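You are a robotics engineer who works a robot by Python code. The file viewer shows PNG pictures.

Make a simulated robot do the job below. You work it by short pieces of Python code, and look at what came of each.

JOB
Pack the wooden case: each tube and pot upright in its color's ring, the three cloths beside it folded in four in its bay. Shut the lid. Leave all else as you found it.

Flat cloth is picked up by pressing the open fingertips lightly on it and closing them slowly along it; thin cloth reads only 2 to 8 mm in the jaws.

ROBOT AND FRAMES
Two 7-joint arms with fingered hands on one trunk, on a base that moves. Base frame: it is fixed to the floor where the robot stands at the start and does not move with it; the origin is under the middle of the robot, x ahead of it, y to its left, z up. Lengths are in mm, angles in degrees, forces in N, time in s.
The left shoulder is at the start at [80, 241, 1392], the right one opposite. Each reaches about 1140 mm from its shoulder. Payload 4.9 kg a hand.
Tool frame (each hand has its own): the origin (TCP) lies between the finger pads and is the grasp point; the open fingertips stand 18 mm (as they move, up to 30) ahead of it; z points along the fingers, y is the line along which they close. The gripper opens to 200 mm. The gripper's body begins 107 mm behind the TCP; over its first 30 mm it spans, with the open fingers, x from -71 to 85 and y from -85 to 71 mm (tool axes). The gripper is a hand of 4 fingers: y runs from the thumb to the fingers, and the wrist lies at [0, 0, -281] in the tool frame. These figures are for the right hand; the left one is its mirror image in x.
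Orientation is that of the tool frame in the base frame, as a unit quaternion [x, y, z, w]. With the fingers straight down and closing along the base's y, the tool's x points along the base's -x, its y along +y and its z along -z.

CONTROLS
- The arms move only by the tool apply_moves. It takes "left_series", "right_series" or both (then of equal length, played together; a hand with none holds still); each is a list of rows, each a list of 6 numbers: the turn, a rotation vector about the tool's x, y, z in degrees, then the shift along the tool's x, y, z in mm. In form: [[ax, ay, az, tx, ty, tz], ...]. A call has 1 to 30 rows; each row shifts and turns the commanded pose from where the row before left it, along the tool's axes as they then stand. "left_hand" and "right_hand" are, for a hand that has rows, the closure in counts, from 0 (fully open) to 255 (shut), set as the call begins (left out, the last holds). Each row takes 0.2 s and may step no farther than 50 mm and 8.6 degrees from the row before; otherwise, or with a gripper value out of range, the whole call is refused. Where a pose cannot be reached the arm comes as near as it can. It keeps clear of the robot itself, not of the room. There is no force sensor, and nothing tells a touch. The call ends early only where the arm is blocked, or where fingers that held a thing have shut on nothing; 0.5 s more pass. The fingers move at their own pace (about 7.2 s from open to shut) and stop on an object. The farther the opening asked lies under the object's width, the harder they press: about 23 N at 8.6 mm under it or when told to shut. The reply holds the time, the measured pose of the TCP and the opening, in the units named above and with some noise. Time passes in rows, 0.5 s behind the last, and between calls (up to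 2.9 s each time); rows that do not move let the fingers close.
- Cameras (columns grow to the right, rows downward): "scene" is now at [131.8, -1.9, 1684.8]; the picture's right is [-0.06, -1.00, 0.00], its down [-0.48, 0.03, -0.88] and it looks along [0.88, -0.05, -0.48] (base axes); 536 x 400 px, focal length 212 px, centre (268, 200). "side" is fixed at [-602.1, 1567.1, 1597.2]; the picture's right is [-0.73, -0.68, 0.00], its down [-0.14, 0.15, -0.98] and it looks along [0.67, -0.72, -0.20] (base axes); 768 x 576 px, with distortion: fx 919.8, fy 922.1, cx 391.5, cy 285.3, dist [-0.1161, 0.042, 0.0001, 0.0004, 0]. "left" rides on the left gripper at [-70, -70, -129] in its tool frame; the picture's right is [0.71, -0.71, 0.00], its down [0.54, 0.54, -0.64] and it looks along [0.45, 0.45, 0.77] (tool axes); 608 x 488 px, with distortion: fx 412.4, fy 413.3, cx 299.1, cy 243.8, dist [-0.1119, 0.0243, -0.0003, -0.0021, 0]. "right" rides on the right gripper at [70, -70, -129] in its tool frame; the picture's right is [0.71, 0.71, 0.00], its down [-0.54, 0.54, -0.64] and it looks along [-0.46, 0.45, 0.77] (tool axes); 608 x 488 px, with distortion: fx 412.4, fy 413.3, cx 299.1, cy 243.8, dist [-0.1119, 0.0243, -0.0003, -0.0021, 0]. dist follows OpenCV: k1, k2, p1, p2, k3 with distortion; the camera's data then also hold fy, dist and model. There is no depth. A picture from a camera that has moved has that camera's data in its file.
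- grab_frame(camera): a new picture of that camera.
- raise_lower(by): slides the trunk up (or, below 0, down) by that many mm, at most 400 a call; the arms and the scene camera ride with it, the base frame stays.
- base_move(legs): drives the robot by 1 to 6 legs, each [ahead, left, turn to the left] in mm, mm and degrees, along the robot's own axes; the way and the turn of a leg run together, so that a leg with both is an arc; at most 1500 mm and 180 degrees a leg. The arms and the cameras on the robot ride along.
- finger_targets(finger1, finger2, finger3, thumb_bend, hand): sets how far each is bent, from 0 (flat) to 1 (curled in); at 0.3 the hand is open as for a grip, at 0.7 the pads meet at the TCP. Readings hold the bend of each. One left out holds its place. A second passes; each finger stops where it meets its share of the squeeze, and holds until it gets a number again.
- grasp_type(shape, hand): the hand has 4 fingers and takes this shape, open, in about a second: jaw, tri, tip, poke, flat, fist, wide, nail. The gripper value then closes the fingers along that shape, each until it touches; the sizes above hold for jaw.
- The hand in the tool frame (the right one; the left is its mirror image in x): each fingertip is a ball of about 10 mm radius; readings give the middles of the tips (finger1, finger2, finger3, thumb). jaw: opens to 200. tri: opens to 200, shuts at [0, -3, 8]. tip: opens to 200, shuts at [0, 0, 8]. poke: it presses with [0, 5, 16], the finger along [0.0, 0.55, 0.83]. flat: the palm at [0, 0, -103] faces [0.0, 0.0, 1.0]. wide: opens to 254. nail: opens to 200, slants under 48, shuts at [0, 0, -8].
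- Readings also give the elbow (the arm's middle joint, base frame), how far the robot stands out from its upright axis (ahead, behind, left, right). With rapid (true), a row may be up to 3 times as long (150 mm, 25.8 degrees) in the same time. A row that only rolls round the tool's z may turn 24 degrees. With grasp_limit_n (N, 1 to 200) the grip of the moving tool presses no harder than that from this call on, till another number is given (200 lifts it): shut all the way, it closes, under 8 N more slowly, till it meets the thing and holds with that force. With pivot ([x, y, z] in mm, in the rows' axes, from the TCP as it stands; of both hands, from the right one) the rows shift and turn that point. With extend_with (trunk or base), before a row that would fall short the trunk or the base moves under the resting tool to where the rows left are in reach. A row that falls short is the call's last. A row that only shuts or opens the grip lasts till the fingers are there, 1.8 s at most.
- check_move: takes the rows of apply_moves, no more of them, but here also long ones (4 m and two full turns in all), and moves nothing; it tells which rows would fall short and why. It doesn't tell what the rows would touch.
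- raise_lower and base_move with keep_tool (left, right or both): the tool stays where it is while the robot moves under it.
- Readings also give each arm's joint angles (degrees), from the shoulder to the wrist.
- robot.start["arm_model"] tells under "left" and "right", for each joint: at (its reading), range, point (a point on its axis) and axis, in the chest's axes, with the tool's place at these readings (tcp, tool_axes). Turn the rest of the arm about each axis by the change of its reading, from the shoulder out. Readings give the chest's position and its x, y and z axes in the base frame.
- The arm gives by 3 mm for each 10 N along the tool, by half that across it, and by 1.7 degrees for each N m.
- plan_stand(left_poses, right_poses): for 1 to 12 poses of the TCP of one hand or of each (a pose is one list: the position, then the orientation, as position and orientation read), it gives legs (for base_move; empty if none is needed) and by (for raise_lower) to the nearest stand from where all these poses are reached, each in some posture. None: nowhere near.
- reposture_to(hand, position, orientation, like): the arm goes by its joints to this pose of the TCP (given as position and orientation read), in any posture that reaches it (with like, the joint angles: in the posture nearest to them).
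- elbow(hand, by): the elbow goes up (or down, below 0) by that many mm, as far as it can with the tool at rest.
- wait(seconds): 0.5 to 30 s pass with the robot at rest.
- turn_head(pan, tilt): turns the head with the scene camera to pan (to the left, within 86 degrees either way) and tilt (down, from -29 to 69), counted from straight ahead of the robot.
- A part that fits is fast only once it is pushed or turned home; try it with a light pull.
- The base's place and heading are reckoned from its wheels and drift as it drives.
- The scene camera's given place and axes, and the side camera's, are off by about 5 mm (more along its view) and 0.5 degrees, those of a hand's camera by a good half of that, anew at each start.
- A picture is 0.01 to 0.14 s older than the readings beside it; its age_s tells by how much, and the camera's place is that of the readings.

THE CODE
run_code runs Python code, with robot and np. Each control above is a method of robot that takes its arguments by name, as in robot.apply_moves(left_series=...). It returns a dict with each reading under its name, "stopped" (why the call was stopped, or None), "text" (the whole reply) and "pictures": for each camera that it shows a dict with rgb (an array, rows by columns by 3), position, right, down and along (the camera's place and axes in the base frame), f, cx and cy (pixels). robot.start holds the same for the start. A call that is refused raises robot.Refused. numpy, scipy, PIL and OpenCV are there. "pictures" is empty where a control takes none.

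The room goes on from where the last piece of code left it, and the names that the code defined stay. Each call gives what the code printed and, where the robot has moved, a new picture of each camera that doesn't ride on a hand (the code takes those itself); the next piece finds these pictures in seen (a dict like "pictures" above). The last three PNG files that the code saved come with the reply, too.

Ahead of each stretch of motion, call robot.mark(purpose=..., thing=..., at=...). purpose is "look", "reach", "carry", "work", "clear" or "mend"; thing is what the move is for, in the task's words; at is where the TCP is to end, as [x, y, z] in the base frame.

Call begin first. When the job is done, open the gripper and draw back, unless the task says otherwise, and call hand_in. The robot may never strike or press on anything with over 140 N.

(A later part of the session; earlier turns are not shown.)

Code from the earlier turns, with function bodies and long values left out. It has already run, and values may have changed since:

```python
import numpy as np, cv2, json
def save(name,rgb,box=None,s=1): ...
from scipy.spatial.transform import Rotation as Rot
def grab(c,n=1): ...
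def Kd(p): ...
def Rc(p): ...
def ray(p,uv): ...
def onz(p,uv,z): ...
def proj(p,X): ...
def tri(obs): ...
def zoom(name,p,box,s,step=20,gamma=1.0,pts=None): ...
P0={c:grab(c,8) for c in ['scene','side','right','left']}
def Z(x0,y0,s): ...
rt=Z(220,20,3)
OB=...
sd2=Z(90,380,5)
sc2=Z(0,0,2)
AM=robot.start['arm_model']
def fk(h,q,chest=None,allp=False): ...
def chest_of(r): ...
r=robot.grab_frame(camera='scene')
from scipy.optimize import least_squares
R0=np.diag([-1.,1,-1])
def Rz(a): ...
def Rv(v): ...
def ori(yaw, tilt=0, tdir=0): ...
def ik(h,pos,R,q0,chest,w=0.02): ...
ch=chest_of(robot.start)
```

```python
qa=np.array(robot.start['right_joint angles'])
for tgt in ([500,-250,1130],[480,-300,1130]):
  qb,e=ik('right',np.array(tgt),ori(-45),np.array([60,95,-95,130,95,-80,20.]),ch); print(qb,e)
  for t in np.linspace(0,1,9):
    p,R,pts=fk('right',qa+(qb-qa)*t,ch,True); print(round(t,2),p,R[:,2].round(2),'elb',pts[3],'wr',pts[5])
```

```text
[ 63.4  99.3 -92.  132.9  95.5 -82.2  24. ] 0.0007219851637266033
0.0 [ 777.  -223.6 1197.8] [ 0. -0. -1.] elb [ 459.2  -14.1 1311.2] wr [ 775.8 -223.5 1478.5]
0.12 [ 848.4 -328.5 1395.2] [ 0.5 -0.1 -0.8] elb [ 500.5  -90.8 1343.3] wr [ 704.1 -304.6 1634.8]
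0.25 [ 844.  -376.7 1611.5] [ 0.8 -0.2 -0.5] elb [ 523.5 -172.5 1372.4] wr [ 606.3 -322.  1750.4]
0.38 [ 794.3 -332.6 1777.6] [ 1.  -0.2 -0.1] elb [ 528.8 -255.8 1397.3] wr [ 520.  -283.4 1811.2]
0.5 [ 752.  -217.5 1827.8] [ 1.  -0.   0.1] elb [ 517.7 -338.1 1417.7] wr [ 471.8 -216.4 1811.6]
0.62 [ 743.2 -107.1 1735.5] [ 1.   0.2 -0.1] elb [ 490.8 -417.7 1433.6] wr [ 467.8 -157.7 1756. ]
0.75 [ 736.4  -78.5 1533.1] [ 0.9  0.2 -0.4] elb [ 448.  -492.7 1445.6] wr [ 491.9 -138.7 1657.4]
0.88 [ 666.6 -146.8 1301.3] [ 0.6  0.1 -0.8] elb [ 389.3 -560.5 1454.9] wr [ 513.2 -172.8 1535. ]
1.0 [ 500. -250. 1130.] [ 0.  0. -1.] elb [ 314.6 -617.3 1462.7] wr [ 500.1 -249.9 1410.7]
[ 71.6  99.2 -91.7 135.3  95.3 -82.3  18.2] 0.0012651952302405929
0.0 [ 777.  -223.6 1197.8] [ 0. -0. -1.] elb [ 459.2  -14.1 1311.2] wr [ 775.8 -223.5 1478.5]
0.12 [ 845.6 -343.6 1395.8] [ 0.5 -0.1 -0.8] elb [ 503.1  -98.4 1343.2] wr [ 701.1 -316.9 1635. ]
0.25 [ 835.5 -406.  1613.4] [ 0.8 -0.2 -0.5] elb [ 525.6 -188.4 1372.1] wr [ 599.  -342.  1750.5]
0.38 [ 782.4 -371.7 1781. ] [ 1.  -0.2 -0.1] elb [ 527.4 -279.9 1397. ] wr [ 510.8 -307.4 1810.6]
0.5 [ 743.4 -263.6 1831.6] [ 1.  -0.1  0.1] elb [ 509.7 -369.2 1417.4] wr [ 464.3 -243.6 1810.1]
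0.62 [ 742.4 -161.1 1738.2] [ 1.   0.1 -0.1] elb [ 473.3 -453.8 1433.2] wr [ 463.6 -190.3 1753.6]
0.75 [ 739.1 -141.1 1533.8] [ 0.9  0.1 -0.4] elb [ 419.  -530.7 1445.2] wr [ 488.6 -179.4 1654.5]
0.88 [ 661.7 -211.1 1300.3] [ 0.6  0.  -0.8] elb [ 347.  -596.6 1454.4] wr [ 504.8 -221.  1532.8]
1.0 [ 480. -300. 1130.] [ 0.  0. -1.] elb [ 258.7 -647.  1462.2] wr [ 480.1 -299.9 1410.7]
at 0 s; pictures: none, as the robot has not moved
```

```python
from scipy.spatial.transform import Slerp
S=dict(robot.start); LOG=[]
def upd(r):
    for k,v in r.items():
        if k not in('pictures','text'): S[k]=v
    LOG.append({k:v for k,v in r.items() if k!='pictures'})
    if r.get('stopped'): print('STOPPED',r['stopped'])
    return r
def pose(h): return np.array(S[h+'_position'],float),Rot.from_quat(S[h+'_orientation']).as_matrix()
def quat(R): return Rot.from_matrix(R).as_quat().tolist()
def ang(A,B): return np.degrees(np.linalg.norm(Rot.from_matrix(A.T@B).as_rotvec()))
def show(*hs):
    for h in hs or ('left','right'):
        p,R=pose(h); print(h,p,'z',R[:,2].round(3).tolist(),'yaw',round(np.degrees(np.arctan2(-R[0,1],R[1,1])),1),'w',S[h+'_grip_width'],'q',S[h+'_joint angles'],'t',S['clock'])
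def timeline(paths,v=45,w=8,acc=18,smooth=1):
    # paths: list (one for each hand) of equally long lists of (pos,R); v: mm a row for each segment
    n=len(paths[0])-1; v=np.ones(n)*v; N=40
    L=np.array([max(max(np.linalg.norm(P[i+1][0]-P[i][0])/v[i],ang(P[i][1],P[i+1][1])/w) for P in paths) for i in range(n)])+1e-4
    T=np.r_[0,np.cumsum(L)]; m=int(np.ceil(T[-1]-1e-3)); m=max(m,1)
    pad=smooth; ts=np.clip((np.arange(-2*pad*N,(m+2*pad)*N+1)/N)*T[-1]/m,0,T[-1]); out=[]
    for P in paths:
        X=np.array([p for p,R in P]); pos=np.c_[[np.interp(ts,T,X[:,k]) for k in range(3)]].T
        q=Slerp(T,Rot.from_matrix([R for p,R in P]))(ts).as_quat()
        for i in range(1,len(q)):
            if q[i]@q[i-1]<0:q[i]*=-1
        seq=[]
        for j in range(1,m+pad+1):
            c=int((2*pad+j-pad/2)*N); a,b=c-pad*N//2,c+pad*N//2+1
            seq.append((pos[a:b].mean(0),Rot.from_quat(q[a:b].mean(0)).as_matrix()))
        out.append(seq)
    return out
def torows(start,seq):
    rows=[];p,R=start
    for p2,R2 in seq:
        rows.append([round(float(x),3) for x in np.r_[np.degrees(Rot.from_matrix(R.T@R2).as_rotvec()),R.T@(p2-p)]]);p,R=p2,R2
    return rows
CMD={h:pose(h) for h in('left','right')}
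def sync(*hs):
    for h in hs or ('left','right'): CMD[h]=pose(h)
def play(seqs,grips={},check=False,**kw):
    rows={h:torows(CMD[h],s) for h,s in seqs.items()}; n=len(next(iter(rows.values())))
    if check:
        r=robot.check_move(**{h+'_series':x[:30] for h,x in rows.items()}); print(n,r['text']); return r
    for a in range(0,n,30):
        args={h+'_series':x[a:a+30] for h,x in rows.items()}
        if a==0: args.update({h+'_hand':int(g) for h,g in grips.items() if g is not None})
        r=upd(robot.apply_moves(**args,**kw))
        if r['stopped']:
            sync(*seqs); print(r['text']); return r
        for h in seqs: CMD[h]=seqs[h][min(a+30,n)-1]
    return r
def W(h,wps):
    out=[CMD[h]]
    for x in wps:
        if isinstance(x,tuple) and len(x)==2: out.append((np.array(x[0],float),x[1]))
        else: out.append((np.array(x,float),out[-1][1]))
    return out
def go(h,wps,g=None,v=45,w=8,smooth=1,hold=0,check=False,**kw):
    s=timeline([W(h,wps)],v,w,smooth=smooth)[0]; s+= [s[-1]]*hold
    return play({h:s},{h:g},check,**kw)
def go2(lw,rw,gl=None,gr=None,v=45,w=8,smooth=1,hold=0,check=False,**kw):
    a,b=timeline([W('left',lw),W('right',rw)],v,w,smooth=smooth)
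    return play({'left':a+[a[-1]]*hold,'right':b+[b[-1]]*hold},{'left':gl,'right':gr},check,**kw)
def mark(p,t,at): robot.mark(purpose=p,thing=t,at=[float(x) for x in at])
go('right',[((660,-235,1110),ori(-30))],check=True)
mark('reach','green tube',(660,-235,1110))
r=go('right',[((660,-235,1110),ori(-30))],g=200,v=35)
print(r['text'])
```

```text
5 every row is in reach
right fingertips at the last pose, as now bent (base frame): [[564.0, -181.0, 1102.0], [713.0, -142.0, 1103.0], [753.0, -291.0, 1102.0], [604.0, -331.0, 1102.0]]
clock: 2.5
left_position: [528.4, 354.0, 1221.1]
left_orientation: [-0.001, 1.0, -0.001, -0.002]
left_grip_width: 199.8
left_shape: jaw
left_bend: [0.3, 0.3, 0.3, 0.3]
left_fingertips: [[-110.6, 0.4, 7.7], [-0.1, 110.4, 7.8], [110.2, -0.2, 7.3], [-0.1, -109.4, 7.6]]
left_joint angles: [73.6, 97.4, -78.0, 125.1, 103.0, -95.4, 143.0]
left_elbow: [244.0, 654.0, 1457.0]
right_position: [658.4, -236.1, 1110.7]
right_orientation: [0.259, 0.966, 0.0, 0.002]
right_grip_width: 51.8
right_shape: jaw
right_bend: [0.6, 0.6, 0.6, 0.59]
right_fingertips: [[34.4, 0.2, 8.7], [0.1, 34.3, 7.4], [-34.3, 0.2, 7.8], [-0.2, -38.4, 7.3]]
right_joint angles: [-51.0, 81.9, 83.0, 108.3, -83.9, -99.0, -116.3]
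right_elbow: [391.0, 78.0, 1332.0]
right joints allow a turn about the tool's z of: [280.0, -60.0]
trunk travel left (down, up): [-410.0, 430.0]
robot x, y, heading: [-1.9, -0.9, -0.2]
stands out: [740.0, 300.0, 740.0, 350.0]
chest position: [5.8, 3.3, 1390.1]
chest axes: [[1.0, 0.0001, -0.0042], [-0.0001, 1.0, -0.0024], [0.0042, 0.0024, 1.0]]
head pan, tilt: [-3.3, 28.4]
at 3 s; pictures: scene, side
```

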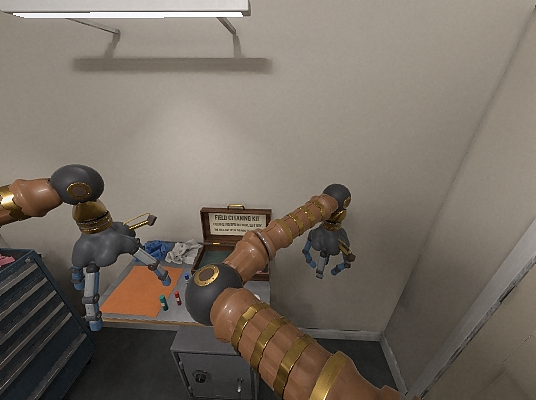

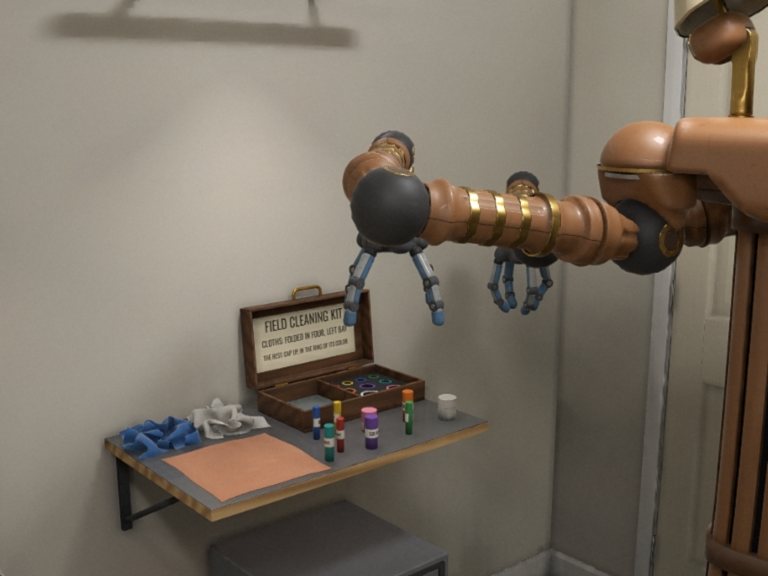

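```python
P1={c:grab(c,6) for c in ['scene','side','right']}; S1=dict(S)
ch=chest_of(S)
tp=np.array([480,-200,1100.]); tR=ori(-45.5)
qb,e=ik('right',tp,tR,np.array([55,92,-92,130,90,-80,25.]),ch); print(qb,e,fk('right',qb,ch,True)[2][3])
mark('reach','green tube',tp)
try:
    r=upd(robot.reposture_to(hand='right',position=tp.tolist(),orientation=quat(tR),like=qb.tolist())); print(r['text']); sync('right')
except robot.Refused as e: print('refused',e)
zoom('a.png',P1['right'],(0,0,608,488),2,40)
```

```text
[ 57.2  94.9 -94.  135.6  90.6 -83.6  33.7] 0.001344258981320979 [ 355.6 -593.  1426. ]
refused it found no way there; nothing moved
at 3 s; pictures: scene, side, a.png
```

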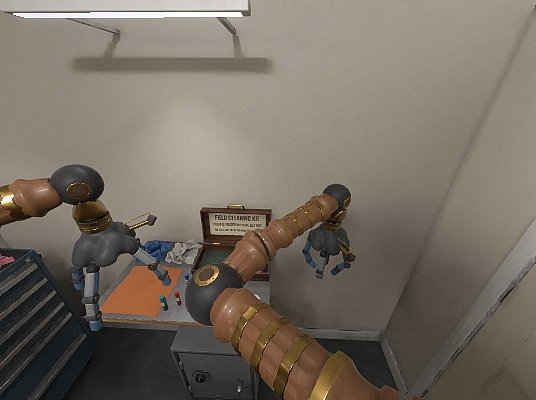

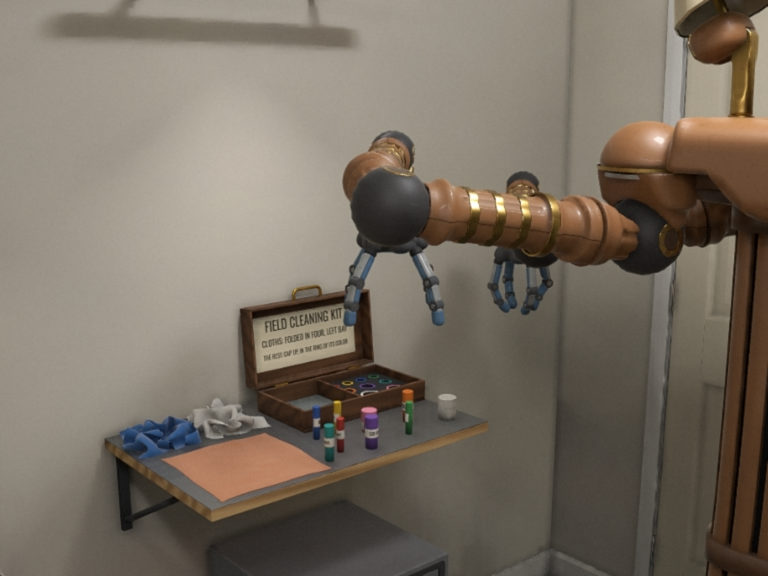

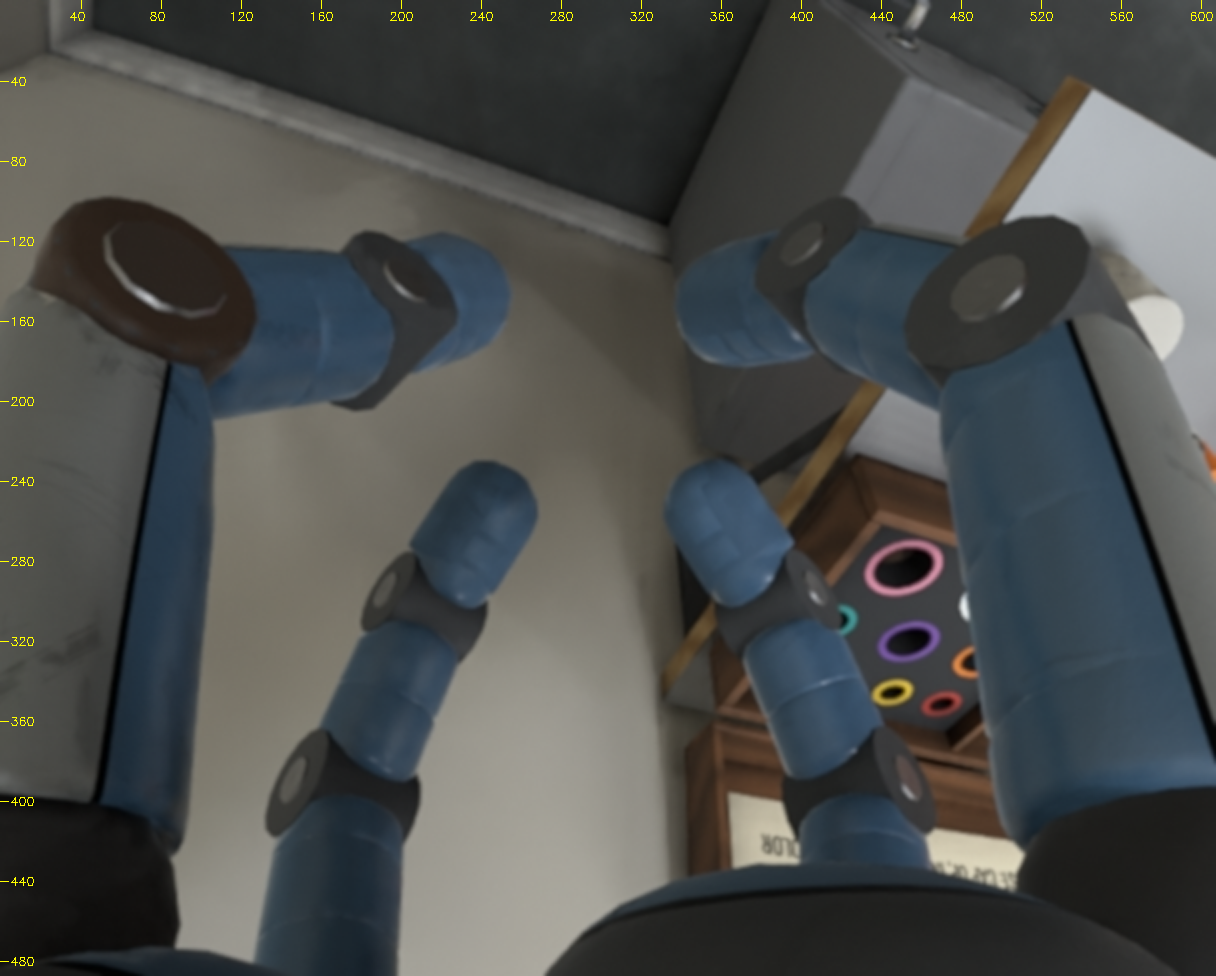

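```python
from scipy.optimize import minimize
qa=np.array(S['right_joint angles'])
def dev(q1,q2,pr=False):
    a=fk('right',q1,ch)[0];b=fk('right',q2,ch)[0];m=0;low=0
    for t in np.linspace(0,1,9):
        p,R,pts=fk('right',q1+(q2-q1)*t,ch,True)
        s=np.clip((p-a)@(b-a)/((b-a)@(b-a)),0,1); m=max(m,np.linalg.norm(p-a-s*(b-a))); low=max(low,min(a[2],b[2])-p[2])
        if pr: print(round(t,2),p,R[:,2].round(2),'elb',pts[3])
    return m,low
for tp_,tl in [((700,-260,1100),35),((680,-260,1130),45),((650,-260,1100),45),((620,-280,1050),35)]:
    qm,e=ik('right',np.array(tp_),ori(-40,tl,0),np.array([5,35,-5,100,0,-105,-45.]),ch,0.3); print(tp_,tl,qm,round(e,1),dev(qa,qm),dev(qm,qb))
```

```text
(700, -260, 1100) 35 [   6.6   23.3   -4.9  126.1    3.1 -114.4  -49.3] 0.6 (np.float64(236.9476245518055), 0) (np.float64(307.5072809006249), 0)
(680, -260, 1130) 45 [   6.9   18.4   -4.6  134.8    3.  -108.2  -49.8] 0.8 (np.float64(240.124079408962), 0) (np.float64(311.73741405203293), 0)
(650, -260, 1100) 45 [   7.    11.9   -4.4  138.3    2.7 -105.3  -50.6] 0.9 (np.float64(261.8344367166462), 0) (np.float64(325.95826980477136), 0)
(620, -280, 1050) 35 [   8.6   10.4   -2.9  136.3    4.  -111.9  -52.9] 0.9 (np.float64(255.48981769734726), 0) (np.float64(318.14263757801695), 0)
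at 3 s; pictures: none, as the robot has not moved
```

```python
rg=np.array(AM['right']['range'])
def cost(x,n):
    Q=[qa]+list(x.reshape(n,7))+[qb]; ds=[dev(Q[i],Q[i+1]) for i in range(n+1)]
    c=np.sum([d[0]**6 for d in ds])**(1/6)+sum(max(0,d[1]-30) for d in ds)
    for q in Q[1:-1]:
        p,R,pts=fk('right',q,ch,True)
        c+=max(0,p[0]-760)+max(0,p[1]+200)+max(0,1030-p[2])+0.05*np.linalg.norm(p-[570,-220,1100])+max(0,200-pts[3][0])
    return c
import time
t0=time.time()
for n,x0 in [(1,np.array([6.6,33,-5,110,3,-112,-49.])),(2,np.array([-30,45,40,115,-35,-112,-85,35,45,-40,120,40,-112,-15.]))]:
    s=minimize(cost,x0,args=(n,),method='L-BFGS-B',bounds=[(a+3,b-3) for a,b in rg]*n,options=dict(maxiter=25))
    Q=[qa]+list(s.x.reshape(n,7))+[qb]
    for i in range(n+1): print(Q[i+1],fk('right',Q[i+1],ch)[0],fk('right',Q[i+1],ch)[1][:,2],dev(Q[i],Q[i+1]))
    globals()['Q%d'%n]=Q; print(time.time()-t0)
```

```text
[  44.9   78.   -24.4  122.3   31.8 -112.   -48.9] [ 697.1 -421.9 1623.7] [ 0.9 -0.2 -0.3] (np.float64(137.62991610379382), 0)
[ 57.2  94.9 -94.  135.6  90.6 -83.6  33.7] [ 480. -200. 1100.] [ 0.  0. -1.] (np.float64(156.911668171812), 0)
3.4005544185638428
[ -22.6   21.9   30.4  136.   -37.7 -111.6  -85. ] [ 605.5 -408.9 1132.3] [ 0.5 -0.5 -0.7] (np.float64(53.995234234658916), 0)
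[  35.9   68.4  -47.4  117.2   44.4 -112.   -15.2] [ 760.  -200.  1342.5] [ 0.7  0.  -0.7] (np.float64(58.31346386663905), 0)
[ 57.2  94.9 -94.  135.6  90.6 -83.6  33.7] [ 480. -200. 1100.] [ 0.  0. -1.] (np.float64(61.76790572750837), 0)
14.344480991363525
at 3 s; pictures: none, as the robot has not moved
```

```python
def cost2(x):
    Q=[qa]+list(x.reshape(2,7))+[qb]; c=0
    for i in range(3):
        d=dev(Q[i],Q[i+1]); c+=3*max(0,d[0]-110)+3*max(0,d[1]-25)
        ps=np.array([fk('right',Q[i]+(Q[i+1]-Q[i])*t,ch)[0] for t in np.linspace(0,1,5)])
        c+=np.linalg.norm(np.diff(ps,axis=0),axis=1).sum()*0.3+0.5*np.linalg.norm(Q[i+1]-Q[i])+max(0,ps[:,0].max()-750)+max(0,ps[:,1].max()+190)+max(0,1070-ps[:,2].min())
    for q in Q[1:-1]: c+=max(0,220-fk('right',q,ch,True)[2][3][0])
    return c
s=minimize(cost2,np.r_[Q2[1],Q2[2]],method='L-BFGS-B',bounds=[(a+4,b-4) for a,b in rg]*2,options=dict(maxiter=40))
Q=[qa]+list(s.x.reshape(2,7))+[qb]
for i in range(3): print(Q[i+1],dev(Q[i],Q[i+1],True))
```

```text
0.0 [ 653.4 -238.1 1113.5] [ 0.  0. -1.] elb [ 390.4   78.2 1332.3]
0.12 [ 660.4 -295.7 1130.6] [ 0.1 -0.1 -1. ] elb [ 401.5   54.2 1285.4]
0.25 [ 664.3 -341.6 1152. ] [ 0.2 -0.2 -1. ] elb [ 407.    27.1 1239.6]
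0.38 [ 666.1 -374.3 1174.5] [ 0.3 -0.3 -0.9] elb [ 406.4   -2.5 1195.2]
0.5 [ 666.5 -393.1 1194.6] [ 0.4 -0.4 -0.8] elb [ 399.5  -33.7 1152.8]
0.62 [ 665.9 -398.2 1209. ] [ 0.5 -0.4 -0.8] elb [ 386.   -65.5 1112.8]
0.75 [ 663.5 -390.8 1214.8] [ 0.5 -0.4 -0.7] elb [ 366.   -97.  1075.8]
0.88 [ 658.2 -372.6 1210.2] [ 0.6 -0.4 -0.7] elb [ 339.5 -127.3 1042.2]
1.0 [ 647.8 -345.7 1194.5] [ 0.6 -0.4 -0.7] elb [ 306.9 -155.5 1012.6]
[ -25.    27.9   27.1  136.9  -35.3 -111.   -84.8] (np.float64(57.36167062136951), 0)
0.0 [ 647.8 -345.7 1194.5] [ 0.6 -0.4 -0.7] elb [ 306.9 -155.5 1012.6]
0.12 [ 688.5 -332.  1249.3] [ 0.7 -0.3 -0.6] elb [ 344.7 -182.6 1032.7]
0.25 [ 717.2 -321.4 1304.6] [ 0.8 -0.2 -0.5] elb [ 376.7 -220.6 1054.3]
0.38 [ 734.6 -312.8 1352.1] [ 0.9 -0.1 -0.5] elb [ 400.2 -267.8 1077.2]
0.5 [ 743.  -306.6 1384.6] [ 0.9 -0.1 -0.4] elb [ 413.2 -322.  1101.1]
0.62 [ 744.5 -305.1 1397.3] [ 0.9 -0.  -0.5] elb [ 414.2 -380.7 1125.7]
0.75 [ 739.9 -311.9 1388.3] [ 0.9 -0.  -0.5] elb [ 402.1 -441.  1150.7]
0.88 [ 727.7 -330.8 1358.9] [ 0.8 -0.  -0.6] elb [ 376.9 -500.  1176. ]
1.0 [ 703.9 -363.3 1313.3] [ 0.7 -0.  -0.7] elb [ 338.8 -554.9 1201.4]
[  54.7   61.4  -46.4  126.    47.  -111.   -15.1] (np.float64(110.00000000778888), 0)
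0.0 [ 703.9 -363.3 1313.3] [ 0.7 -0.  -0.7] elb [ 338.8 -554.9 1201.4]
0.12 [ 698.9 -311.1 1304.3] [ 0.7  0.  -0.8] elb [ 345.8 -564.  1228.6]
0.25 [ 685.4 -265.7 1285.5] [ 0.6  0.1 -0.8] elb [ 351.5 -571.9 1256.3]
0.38 [ 664.3 -229.3 1258.9] [ 0.6  0.1 -0.8] elb [ 355.7 -578.5 1284.2]
0.5 [ 636.6 -203.1 1227. ] [ 0.5  0.1 -0.9] elb [ 358.4 -583.9 1312.4]
0.62 [ 603.2 -187.8 1192.6] [ 0.4  0.1 -0.9] elb [ 359.8 -588.  1340.8]
0.75 [ 565.2 -183.1 1158.4] [ 0.2  0.1 -1. ] elb [ 359.7 -590.9 1369.2]
0.88 [ 523.8 -187.7 1126.8] [ 0.1  0.  -1. ] elb [ 358.3 -592.6 1397.6]
1.0 [ 480. -200. 1100.] [ 0.  0. -1.] elb [ 355.6 -593.  1426. ]
[ 57.2  94.9 -94.  135.6  90.6 -83.6  33.7] (np.float64(92.45960738077326), 0)
at 3 s; pictures: none, as the robot has not moved
```

```python
mark('reach','green tube',tp)
for i in (1,2,3):
    p,R=fk('right',Q[i],ch)
    if i==3: p,R=tp,tR
    try:
        r=upd(robot.reposture_to(hand='right',position=p.tolist(),orientation=quat(R),like=Q[i].tolist())); sync('right'); show('right'); print(S['right_elbow'])
        if r['stopped']: break
    except robot.Refused as e: print('refused',i,e); break
print(r['text'])
```

```text
right [ 648.2 -345.5 1194.9] z [0.619, -0.398, -0.677] yaw -36.2 w 43.7 q [-62.5, 66.5, 78.8, 137.6, -53.2, -75.7, -120.2] t 4.4
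[307.0, 107.0, 1221.0]
right [ 704.3 -363.4 1313.4] z [0.68, -0.043, -0.732] yaw -33.1 w 43.7 q [69.7, 82.4, -66.3, 126.8, 61.7, -89.1, 0.9] t 13.9
[270.0, -646.0, 1351.0]
right [ 479.5 -200.  1100.7] z [0.003, -0.003, -1.0] yaw -45.3 w 43.7 q [57.6, 93.4, -92.7, 136.7, 89.9, -85.8, 34.3] t 15.7
[354.0, -596.0, 1414.0]
clock: 15.7
left_position: [528.4, 353.2, 1221.4]
left_orientation: [0.0, 1.0, -0.001, -0.002]
left_grip_width: 199.8
left_shape: jaw
left_bend: [0.3, 0.3, 0.3, 0.3]
left_fingertips: [[-110.6, 0.4, 7.7], [-0.1, 110.4, 7.8], [110.2, -0.2, 7.3], [-0.1, -109.4, 7.6]]
left_joint angles: [73.7, 97.4, -78.0, 125.0, 103.0, -95.5, 142.7]
left_elbow: [243.0, 654.0, 1455.0]
right_position: [479.5, -200.0, 1100.7]
right_orientation: [0.385, 0.923, -0.001, 0.002]
right_grip_width: 43.7
right_shape: jaw
right_bend: [0.62, 0.62, 0.62, 0.61]
right_fingertips: [[31.2, -0.1, 7.6], [-0.1, 30.7, 7.3], [-31.0, 0.1, 7.7], [-0.4, -32.4, 7.6]]
right_joint angles: [57.6, 93.4, -92.7, 136.7, 89.9, -85.8, 34.3]
right_elbow: [354.0, -596.0, 1414.0]
trunk travel left (down, up): [-410.0, 430.0]
robot x, y, heading: [-1.9, -1.0, -0.2]
stands out: [650.0, 300.0, 740.0, 670.0]
chest position: [5.1, 0.6, 1389.5]
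chest axes: [[1.0, 0.0001, -0.0037], [-0.0001, 1.0, -0.0005], [0.0037, 0.0005, 1.0]]
head pan, tilt: [-3.3, 28.4]
at 16 s; pictures: scene, side
```

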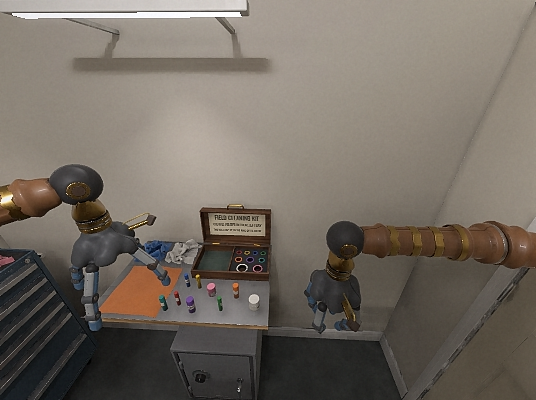

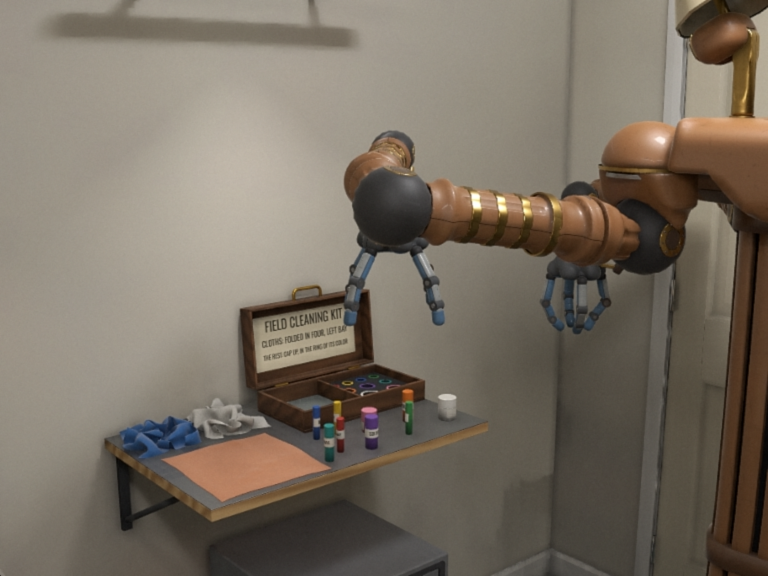

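```python
P2={c:grab(c,6) for c in ['scene','side','right']}; S2=dict(S)
mark('reach','green tube',(683,90,1100))
r=upd(robot.base_move(legs=[[209,345,-5.5]])); print(r['text'])
r=upd(robot.turn_head(pan=0,tilt=55)); sync(); show()
P3={c:grab(c,8) for c in ['scene','side','right','left']}; S3=dict(S)
zoom('a.png',P3['right'],(0,0,608,488),2,40)
zoom('b.png',P3['scene'],(130,80,430,320),4,20)
zoom('c.png',P3['left'],(0,0,608,488),2,40)
```

```text
clock: 18.1
left_position: [793.5, 646.7, 1220.6]
left_orientation: [0.051, 0.999, -0.002, -0.002]
left_grip_width: 199.8
left_shape: jaw
left_bend: [0.3, 0.3, 0.3, 0.3]
left_fingertips: [[-110.6, 0.4, 7.7], [-0.1, 110.4, 7.8], [110.2, -0.2, 7.3], [-0.1, -109.4, 7.6]]
left_joint angles: [73.7, 97.4, -77.8, 125.2, 103.1, -95.5, 143.0]
left_elbow: [541.0, 974.0, 1456.0]
right_position: [687.6, 101.8, 1100.8]
right_orientation: [0.436, 0.9, -0.002, 0.0]
right_grip_width: 43.7
right_shape: jaw
right_bend: [0.62, 0.62, 0.62, 0.61]
right_fingertips: [[31.2, -0.1, 7.6], [-0.1, 30.7, 7.3], [-31.0, 0.1, 7.7], [-0.4, -32.4, 7.6]]
right_joint angles: [57.9, 93.3, -92.6, 136.7, 90.1, -85.8, 34.4]
right_elbow: [519.0, -282.0, 1413.0]
trunk travel left (down, up): [-407.0, 433.0]
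robot x, y, heading: [231.5, 346.7, -6.1]
stands out: [650.0, 300.0, 740.0, 670.0]
chest position: [238.1, 352.5, 1389.5]
chest axes: [[0.9945, -0.1043, -0.0051], [0.1043, 0.9945, -0.0033], [0.0055, 0.0028, 1.0]]
head pan, tilt: [-3.3, 28.4]
left [ 793.3  645.  1221.1] z [-0.004, -0.002, -1.0] yaw -5.8 w 199.8 q [73.7, 97.3, -78.0, 125.0, 102.9, -95.5, 142.7] t 19.4
right [ 687.4  100.3 1100.5] z [0.0, 0.0, -1.0] yaw -51.7 w 43.7 q [57.6, 93.2, -92.7, 136.5, 90.1, -85.8, 34.5] t 19.4
at 19 s; pictures: scene, side, a.png, b.png, c.png
```

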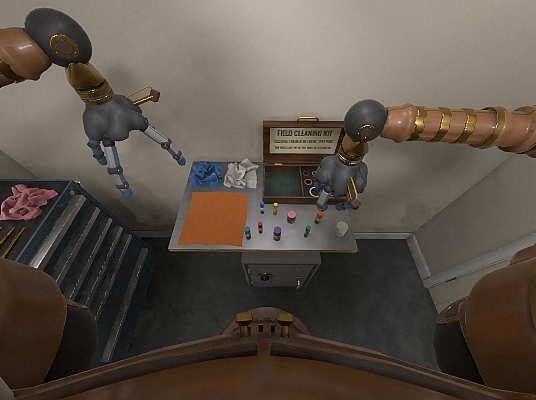

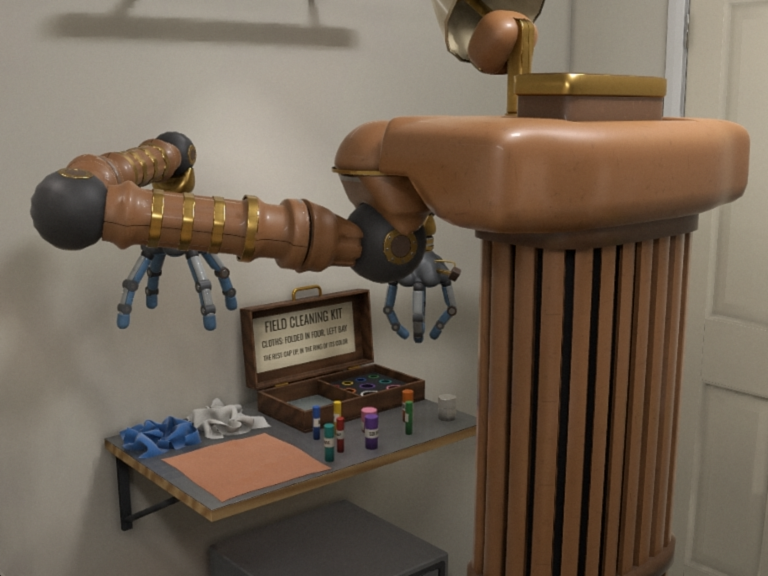

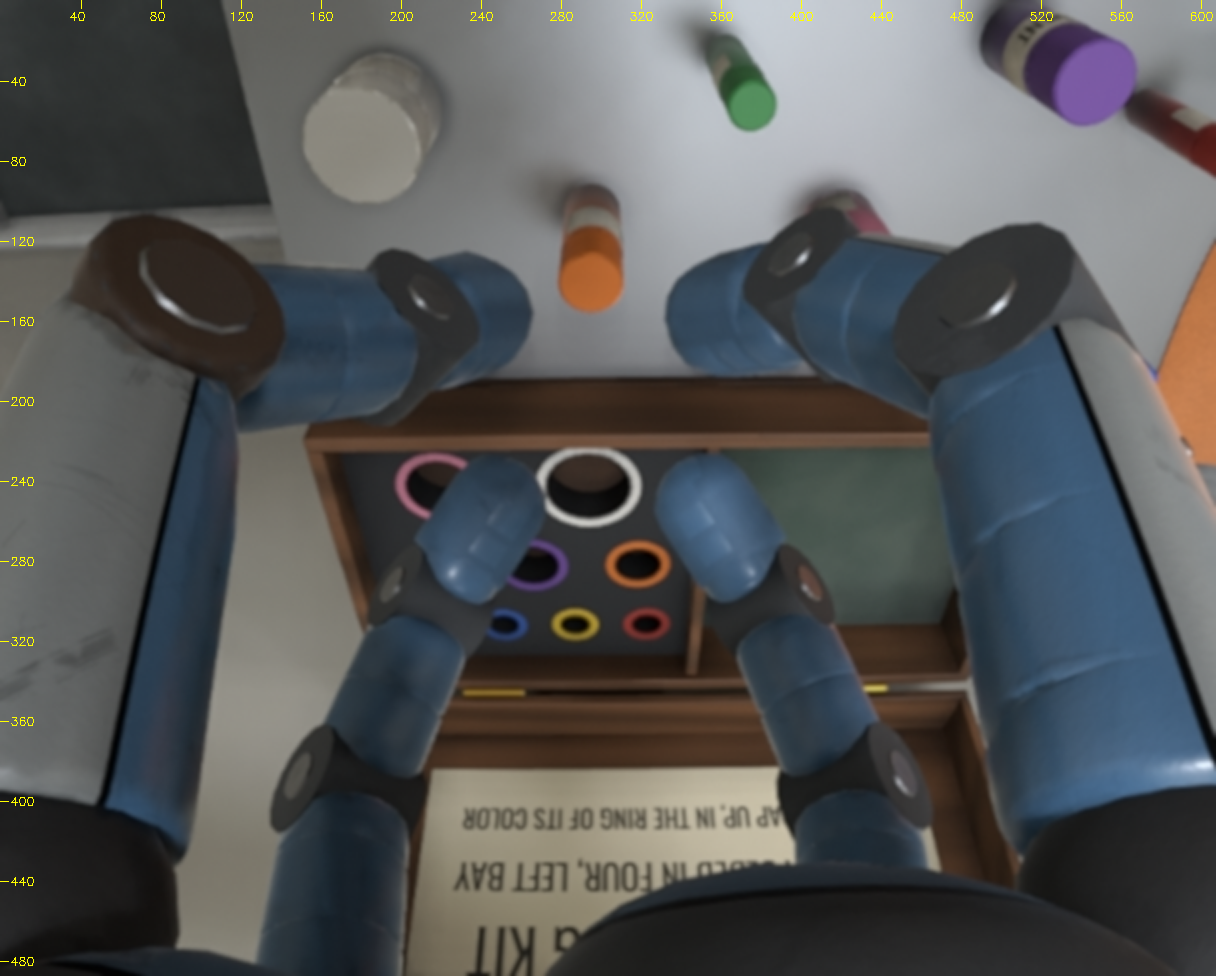

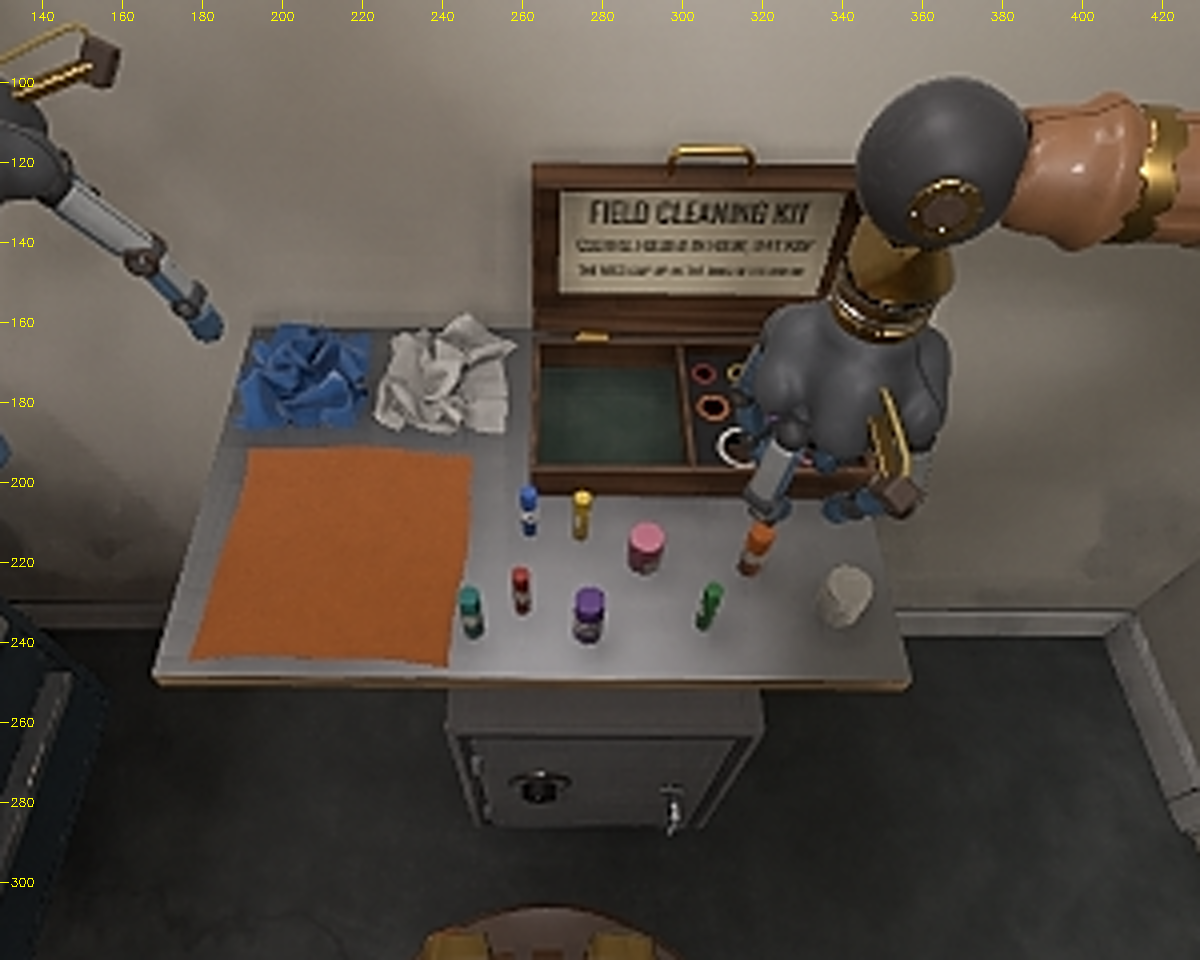

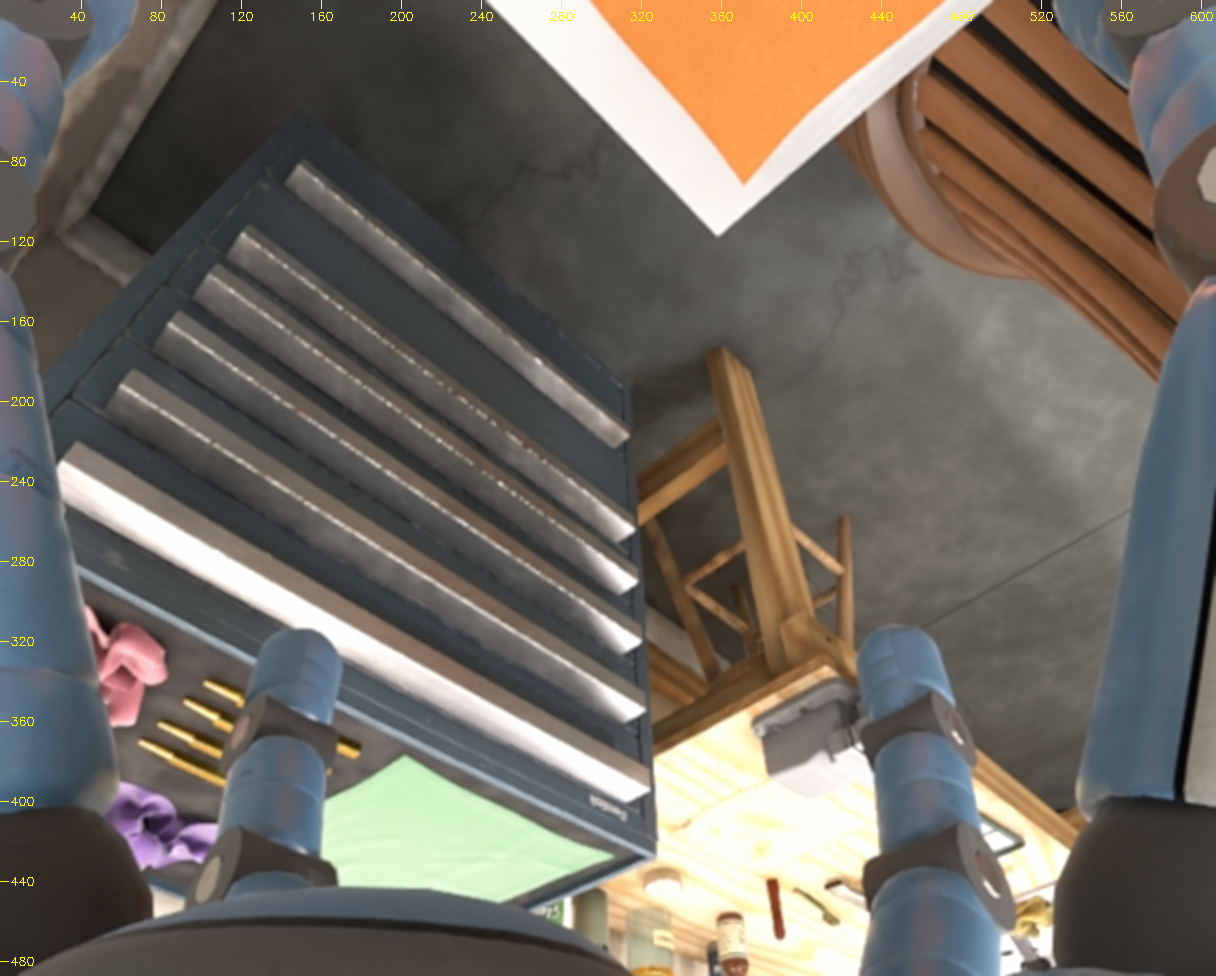

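```python
from scipy.ndimage import map_coordinates, gaussian_filter
def circ(c,r,n=48):
    a=np.arange(n)*2*np.pi/n; return np.array(c)+r*np.c_[np.cos(a),np.sin(a),0*a]
def samp(img,U): return np.stack([map_coordinates(img[...,k],[U[...,1],U[...,0]],order=1,mode='nearest') for k in range(3)],-1)
def fitcirc(p,uv,z,r,kind='edge',rng=3,col=None,fixr=False,it=3):
    # fit a level circle at height z; returns the pixel of its centre, radius, inlier share
    c=onz(p,uv,z); img=p['rgb']
    for _ in range(it):
        U=proj(p,circ(c,r)); T=np.roll(U,-1,0)-np.roll(U,1,0); N=np.c_[T[:,1],-T[:,0]]; N/=np.linalg.norm(N,axis=1)[:,None]
        N*=np.sign(((U-U.mean(0))*N).sum(1))[:,None]
        s=np.arange(-rng,rng+.01,.25); pr=samp(img,U[:,None]+s[None,:,None]*N[:,None])
        if kind=='edge': g=np.linalg.norm(np.gradient(gaussian_filter(pr,(0,2,0)),axis=1),axis=2)
        else:
            g=gaussian_filter(pr,(0,2,0))@np.array(col,float); g=g-g.min(1,keepdims=True)
        k=g.argmax(1); ok=(k>0)&(k<len(s)-1)&(g.max(1)>(0.15 if kind=='edge' else .45)*np.percentile(g.max(1),80))
        kk=np.clip(k,1,len(s)-2); i=np.arange(len(k)); a,b,d=g[i,kk-1],g[i,kk],g[i,kk+1]
        off=s[kk]+.25*.5*(a-d)/(a-2*b+d-1e-9)
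        E=onz(p,U+off[:,None]*N,z)[ok]
        if len(E)<10: return None
        sol=least_squares(lambda x:np.linalg.norm(E[:,:2]-x[:2],axis=1)-(r if fixr else x[2]),[c[0],c[1],r],loss='cauchy',f_scale=.25)
        c=np.r_[sol.x[:2],z]; r=r if fixr else sol.x[2]
    return proj(p,c),r,np.mean(np.abs(sol.fun)<.5)*ok.mean()
COL=dict(green=(-1,2,-.7),blue=(-1,0,1.3),yellow=(1,1,-1.5),red=(2,-.8,-.8),teal=(-1.2,1,.7),purple=(.7,-1.2,1),orange=(1.5,0,-1.2),pink=(1.5,-.7,0),white=(.4,.4,.4))
RR=dict(green=11.5,blue=11.5,yellow=11.5,red=11.5,teal=15.5,orange=15.5,purple=19,pink=24,white=27)
RT=dict(green=8,blue=8,yellow=8,red=8,teal=12,orange=12,purple=16,pink=20,white=23)
HT=dict(green=955,blue=955,yellow=955,red=955,teal=956,orange=956,purple=952,pink=931,white=932)
OBS=[]  # (view name, point name, uv, sigma)
VIEW={}
def addview(n,p,cam,pre=False,h=None): VIEW[n]=dict(p=p,cam=cam,pre=pre)
for c in ['scene','side','right']: addview(c+'0',P0[c],c,c!='side')
for c in ['scene','right','left']: addview(c+'3',P3[c],c)
addview('right1',P1['right'],'right',True)
ren={k:'t_'+k for k in RT}; ren.update({'r'+k:'r_'+k for k in RT})
for k,o in OB.items():
    for c,uv in o.items():
        if c=='right' and k in ren: continue
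        OBS.append((c+'0',ren.get(k,k),uv,.5 if c!='right' else 1.))
def ringobs(v,k,uv,z=907,sig=.4):
    f=fitcirc(VIEW[v]['p'],uv,z,RR[k],'ridge',4,COL[k]); print(v,'ring',k,np.array(uv),f)
    if f and f[2]>.4: OBS.append((v,'r_'+k,f[0],sig))
def topobs(v,k,uv,sig=.5):
    f=fitcirc(VIEW[v]['p'],uv,HT[k],RT[k],'edge',3); print(v,'top',k,np.array(uv),f)
    if f and f[2]>.4: OBS.append((v,'t_'+k,f[0],sig))
for k,xy in dict(pink=(502,573),teal=(370,620),green=(271,671),white=(590,680),purple=(445,699),blue=(329,726),yellow=(382,776),orange=(512,770),red=(431,823)).items(): ringobs('right0',k,rt(*xy))
for k,xy in dict(white=(932,348),orange=(915,592),pink=(957,720)).items(): topobs('right0',k,rt(*xy))
h2=Z(0,0,2)
for k,xy in dict(pink=(904,567),purple=(909,641),yellow=(893,692),red=(941,704)).items(): ringobs('right1',k,h2(*xy))
for k,xy in dict(white=(590,486),purple=(533,565),orange=(638,564),blue=(505,624),yellow=(575,624),red=(646,624),pink=(438,486)).items(): ringobs('right3',k,h2(*xy))
for k,xy in dict(white=(362,144),orange=(591,283),green=(751,104),purple=(1094,81)).items(): topobs('right3',k,h2(*xy))
s3=Z(130,80,4)
for k,xy in dict(t_blue=(528,492),t_yellow=(582,497),t_pink=(647,535),t_orange=(763,533),t_white=(850,582),t_green=(714,589),t_purple=(591,598),t_red=(520,574),t_teal=(470,596),tFR=(911,680),tFL=(153,673),tBL=(253,327),cFL=(531,471),cBL=(534,341),o1=(472,457),o2=(447,667),o3=(249,449),o4=(190,659),r_red=(704,373),r_orange=(713,407),lidFL=(532,178),lidBL=(533,163),handle=(711,149)).items(): OBS.append(('scene3',k,s3(*xy),.4 if k[:3]!='lid' else 2))
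for k,xy in dict(tFL=(609,650),tBL=(75,293),o3=(357,398),o4=(661,610)).items(): OBS.append(('side0',k,sd2(*xy),.5))
OBS+=[('left3','tFL',h2(718,238),1),('left3','o4',h2(744,186),1),('right3','cFR',h2(304,438),1),('right3','cFRb',h2(312,381),50),('right3','cBL',h2(972,681),2),('right1','tFR',h2(1092,90),1)]
OBS=[o for o in OBS if o[3]<20]
```

```text
right0 ring pink [386.8 210.5] (array([387. , 211.2]), np.float64(20.236786765299758), np.float64(1.0))
right0 ring teal [342.8 226.2] (array([343.1, 226.5]), np.float64(13.088875756470314), np.float64(1.0))
right0 ring green [309.8 243.2] (array([310.2, 243.7]), np.float64(10.989901340410333), np.float64(1.0))
right0 ring white [416.2 246.2] (array([416.3, 246.8]), np.float64(24.270871144662134), np.float64(1.0))
right0 ring purple [367.8 252.5] (array([368.1, 252.9]), np.float64(17.135217392712224), np.float64(1.0))
right0 ring blue [329.2 261.5] (array([329.3, 261.8]), np.float64(10.930465614307622), np.float64(1.0))
right0 ring yellow [346.8 278.2] (array([347. , 278.7]), np.float64(10.83789834427113), np.float64(1.0))
right0 ring orange [390.2 276.2] (array([390.5, 276.6]), np.float64(14.866390682315094), np.float64(1.0))
right0 ring red [363.2 293.8] (array([363.4, 294.2]), np.float64(10.72692646034199), np.float64(1.0))
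right0 top white [530.2 135.5] (array([530.5, 136.2]), np.float64(20.765430075281294), np.float64(1.0))
right0 top orange [524.5 216.8] (array([524.6, 217. ]), np.float64(11.645291507367146), np.float64(0.8958333333333334))
right0 top pink [538.5 259.5] (array([539.3, 259.8]), np.float64(16.73799194451587), np.float64(0.7916666666666666))
right1 ring pink [451.5 283. ] (array([451.5, 283.8]), np.float64(20.233098267017084), np.float64(1.0))
right1 ring purple [454. 320.] (array([453.9, 320.6]), np.float64(17.123639291435083), np.float64(1.0))
right1 ring yellow [446.  345.5] (array([445.7, 345.9]), np.float64(10.715652043878613), np.float64(1.0))
right1 ring red [470.  351.5] (array([470.4, 351.6]), np.float64(10.646671561517257), np.float64(1.0))
right3 ring white [294.5 242.5] (array([293.9, 243.3]), np.float64(24.36401208199743), np.float64(0.8333333333333334))
right3 ring purple [266. 282.] (array([265.8, 282.4]), np.float64(17.173912263895726), np.float64(0.6666666666666666))
right3 ring orange [318.5 281.5] (array([318.5, 282. ]), np.float64(15.106774489520427), np.float64(1.0))
right3 ring blue [252.  311.5] (array([251.7, 312. ]), np.float64(11.014448058308162), np.float64(0.7916666666666666))
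right3 ring yellow [287.  311.5] (array([287.3, 311.9]), np.float64(10.99008457136489), np.float64(1.0))
right3 ring red [322.5 311.5] (array([322.8, 311.6]), np.float64(10.933100506250968), np.float64(1.0))
right3 ring pink [218.5 242.5] None
right3 top white [180.5  71.5] (array([180.5,  73. ]), np.float64(20.91917361450453), np.float64(0.8541666666666666))
right3 top orange [295. 141.] (array([294.7, 141. ]), np.float64(11.638863057418082), np.float64(0.7291666666666666))
right3 top green [375.   51.5] (array([375.6,  52.9]), np.float64(7.846540861601937), np.float64(0.7291666666666666))
right3 top purple [546.5  40. ] (array([547. ,  41.3]), np.float64(13.877254082036439), np.float64(0.8958333333333334))
at 19 s; pictures: none, as the robot has not moved
```

```python
CAMS=['scene','side','right','left']
CAL={c:np.zeros(6) for c in CAMS}; PRE=np.zeros(3); PT={}
def fix(p,cam,d=None,pre=None,dv=None):
    d=CAL[cam] if d is None else d
    R=Rc(p); q=dict(p); o=np.array(p['position'])+R@d[:3]; R=R@Rv(d[3:])
    if pre is not None:
        A=Rz(pre[2]); o=A@o+[pre[0],pre[1],0]; R=A@R
    if dv is not None: o=o+dv[:3]; R=Rv(dv[3:])@R
    q['position']=o; q['right'],q['down'],q['along']=R.T; return q
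def BA(verbose=True):
    global PRE
    names=sorted({o[1] for o in OBS}); names=[n for n in names if sum(o[1]==n for o in OBS)>1]; ix={n:i for i,n in enumerate(names)}
    vs=[v for v in VIEW if any(o[0]==v and o[1] in ix for o in OBS)]
    for n in names:
        if n not in PT: PT[n]=tri([(VIEW[o[0]]['p'],o[2]) for o in OBS if o[1]==n])[0]
    by={v:[o for o in OBS if o[0]==v and o[1] in ix] for v in vs}
    by={v:(np.array([ix[o[1]] for o in L]),np.array([o[2] for o in L]),np.array([o[3] for o in L])) for v,L in by.items()}
    nv=len(vs); rings=[ix[n] for n in names if n[:2]=='r_']; tab=[ix[n] for n in names if n in('tFL','tFR','tBL')]; rim=[ix[n] for n in names if n in('cFL','cFR','cBL','cBR')]
    def f(x,det=False):
        cal=x[:24].reshape(4,6); pre=x[24:27]; dv=x[27:27+6*nv].reshape(-1,6); X=x[27+6*nv:].reshape(-1,3); res=[];D={}
        for j,v in enumerate(vs):
            V=VIEW[v]; q=fix(V['p'],V['cam'],cal[CAMS.index(V['cam'])],pre if V['pre'] else None,dv[j]); i,uv,sg=by[v]
            e=proj(q,X[i])-uv; D[v]=e; e=e/sg[:,None]; n=np.linalg.norm(e,axis=1)[:,None]; res.append((e/(1+n**2/9)**.25).ravel())
        if det: return D
        pri=np.array([[4,4,6,.4,.4,.4]]*2+[[2,2,3,.25,.25,.25]]*2)
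        res+=[(cal/pri).ravel(),pre/[8,8,.5],(dv/[.5,.5,.5,.08,.08,.08]).ravel()]
        for g,sg in((rings,.2),(tab,.7),(rim,.7)): res.append((X[g,2]-X[g,2].mean())/sg)
        return np.concatenate(res)
    x0=np.r_[np.ravel([CAL[c] for c in CAMS]),PRE,np.zeros(6*nv),np.ravel([PT[n] for n in names])]
    s=least_squares(f,x0,x_scale='jac',max_nfev=25); x=s.x
    for i,c in enumerate(CAMS): CAL[c]=x[6*i:6*i+6]
    PRE=x[24:27]; X=x[27+6*nv:].reshape(-1,3); sd_=np.sqrt(np.diag(np.linalg.inv(s.jac.T@s.jac)))
    for n in names: PT[n]=X[ix[n]]
    print({c:CAL[c].round(2).tolist() for c in CAMS},PRE,'sd right',sd_[12:18].round(2).tolist())
    print({v:round(float(np.sqrt((e**2).mean())),2) for v,e in f(x,True).items()})
    if verbose:
        for n in names: print(n,PT[n],sd_[27+6*nv+3*ix[n]:][:3])
BA()
```

```text
{'scene': [3.07, 5.3, -6.3, -0.24, 0.08, -0.26], 'side': [-1.52, -0.41, 0.96, 0.02, 0.07, -0.13], 'right': [0.64, 1.57, 2.68, -0.38, 0.08, 0.1], 'left': [0.04, 0.32, 0.31, -0.05, 0.01, 0.0]} [ 2.4  3.9 -0.1] sd right [1.57, 1.65, 2.08, 0.15, 0.15, 0.14]
{'scene0': 0.3, 'side0': 0.18, 'right0': 2.06, 'scene3': 0.39, 'right3': 0.63, 'left3': 0.21, 'right1': 0.26}
cBL [1021.   287.8  931. ] [2.4 2.1 2.9]
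cBR [985.5 -66.8 930.7] [2.3 2.4 2.9]
cFL [836.3 305.  931.1] [2.  1.9 2.8]
cFR [798.7 -47.6 931. ] [1.9 2.1 2.8]
cFRb [798.9 -47.3 884.1] [2.  2.2 3. ]
handle [1048.7  106.1 1147.4] [3.3 2.7 3. ]
lidBL [1086.1  281.9 1116.9] [3.6 2.8 3. ]
lidFL [1046.8  281.9 1118.9] [3.5 2.8 3. ]
lidFR [1009.5  -69.2 1121.5] [2.4 2.3 2.7]
o1 [895.9 369.7 884. ] [2.5 2.1 3. ]
o2 [651.9 402.2 882.7] [1.9 1.8 2.8]
o3 [930.  614.9 883.3] [2.8 2.3 3. ]
o4 [683.4 646.  880.6] [1.9 1.9 2.7]
r_blue [958.2  12.5 912.3] [2.  2.  2.8]
r_green [954.1 -29.2 912.3] [2.  2.1 2.8]
r_orange [916.8  95.  912.3] [1.9 1.9 2.8]
r_pink [851.    0.6 912.3] [1.8 2.  2.8]
r_purple [910.8  37.5 912.3] [1.9 1.9 2.8]
r_red [966.9  95.7 912.3] [2.  1.9 2.8]
r_teal [904.9 -20.1 912.3] [1.9 2.  2.8]
r_white [858.6  75.1 912.3] [1.8 1.8 2.8]
r_yellow [962.6  54.2 912.3] [2.  2.  2.8]
tBL [1126.2  631.1  879.8] [3.4 2.6 2.7]
tFL [672.1 678.5 879.7] [2.  2.  2.6]
tFR [596.1 -32.9 879.9] [1.9 2.  2.6]
t_blue [794.6 311.  953.4] [2.2 1.9 2.8]
t_green [671.2 151.8 954.8] [1.6 1.6 2.7]
t_orange [727.6  92.8 953.5] [1.6 1.7 2.6]
t_pink [745.9 199.  931.8] [1.7 1.8 2.8]
t_purple [673.7 265.6 951.8] [1.5 1.6 2.6]
t_red [704.  326.3 955.1] [1.9 1.8 2.7]
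t_teal [686.2 374.1 956.8] [1.9 1.8 2.7]
t_white [674.7  17.7 933.3] [1.7 1.8 2.6]
t_yellow [782.9 259.4 955.3] [2.2 1.9 2.9]
at 19 s; pictures: none, as the robot has not moved
```

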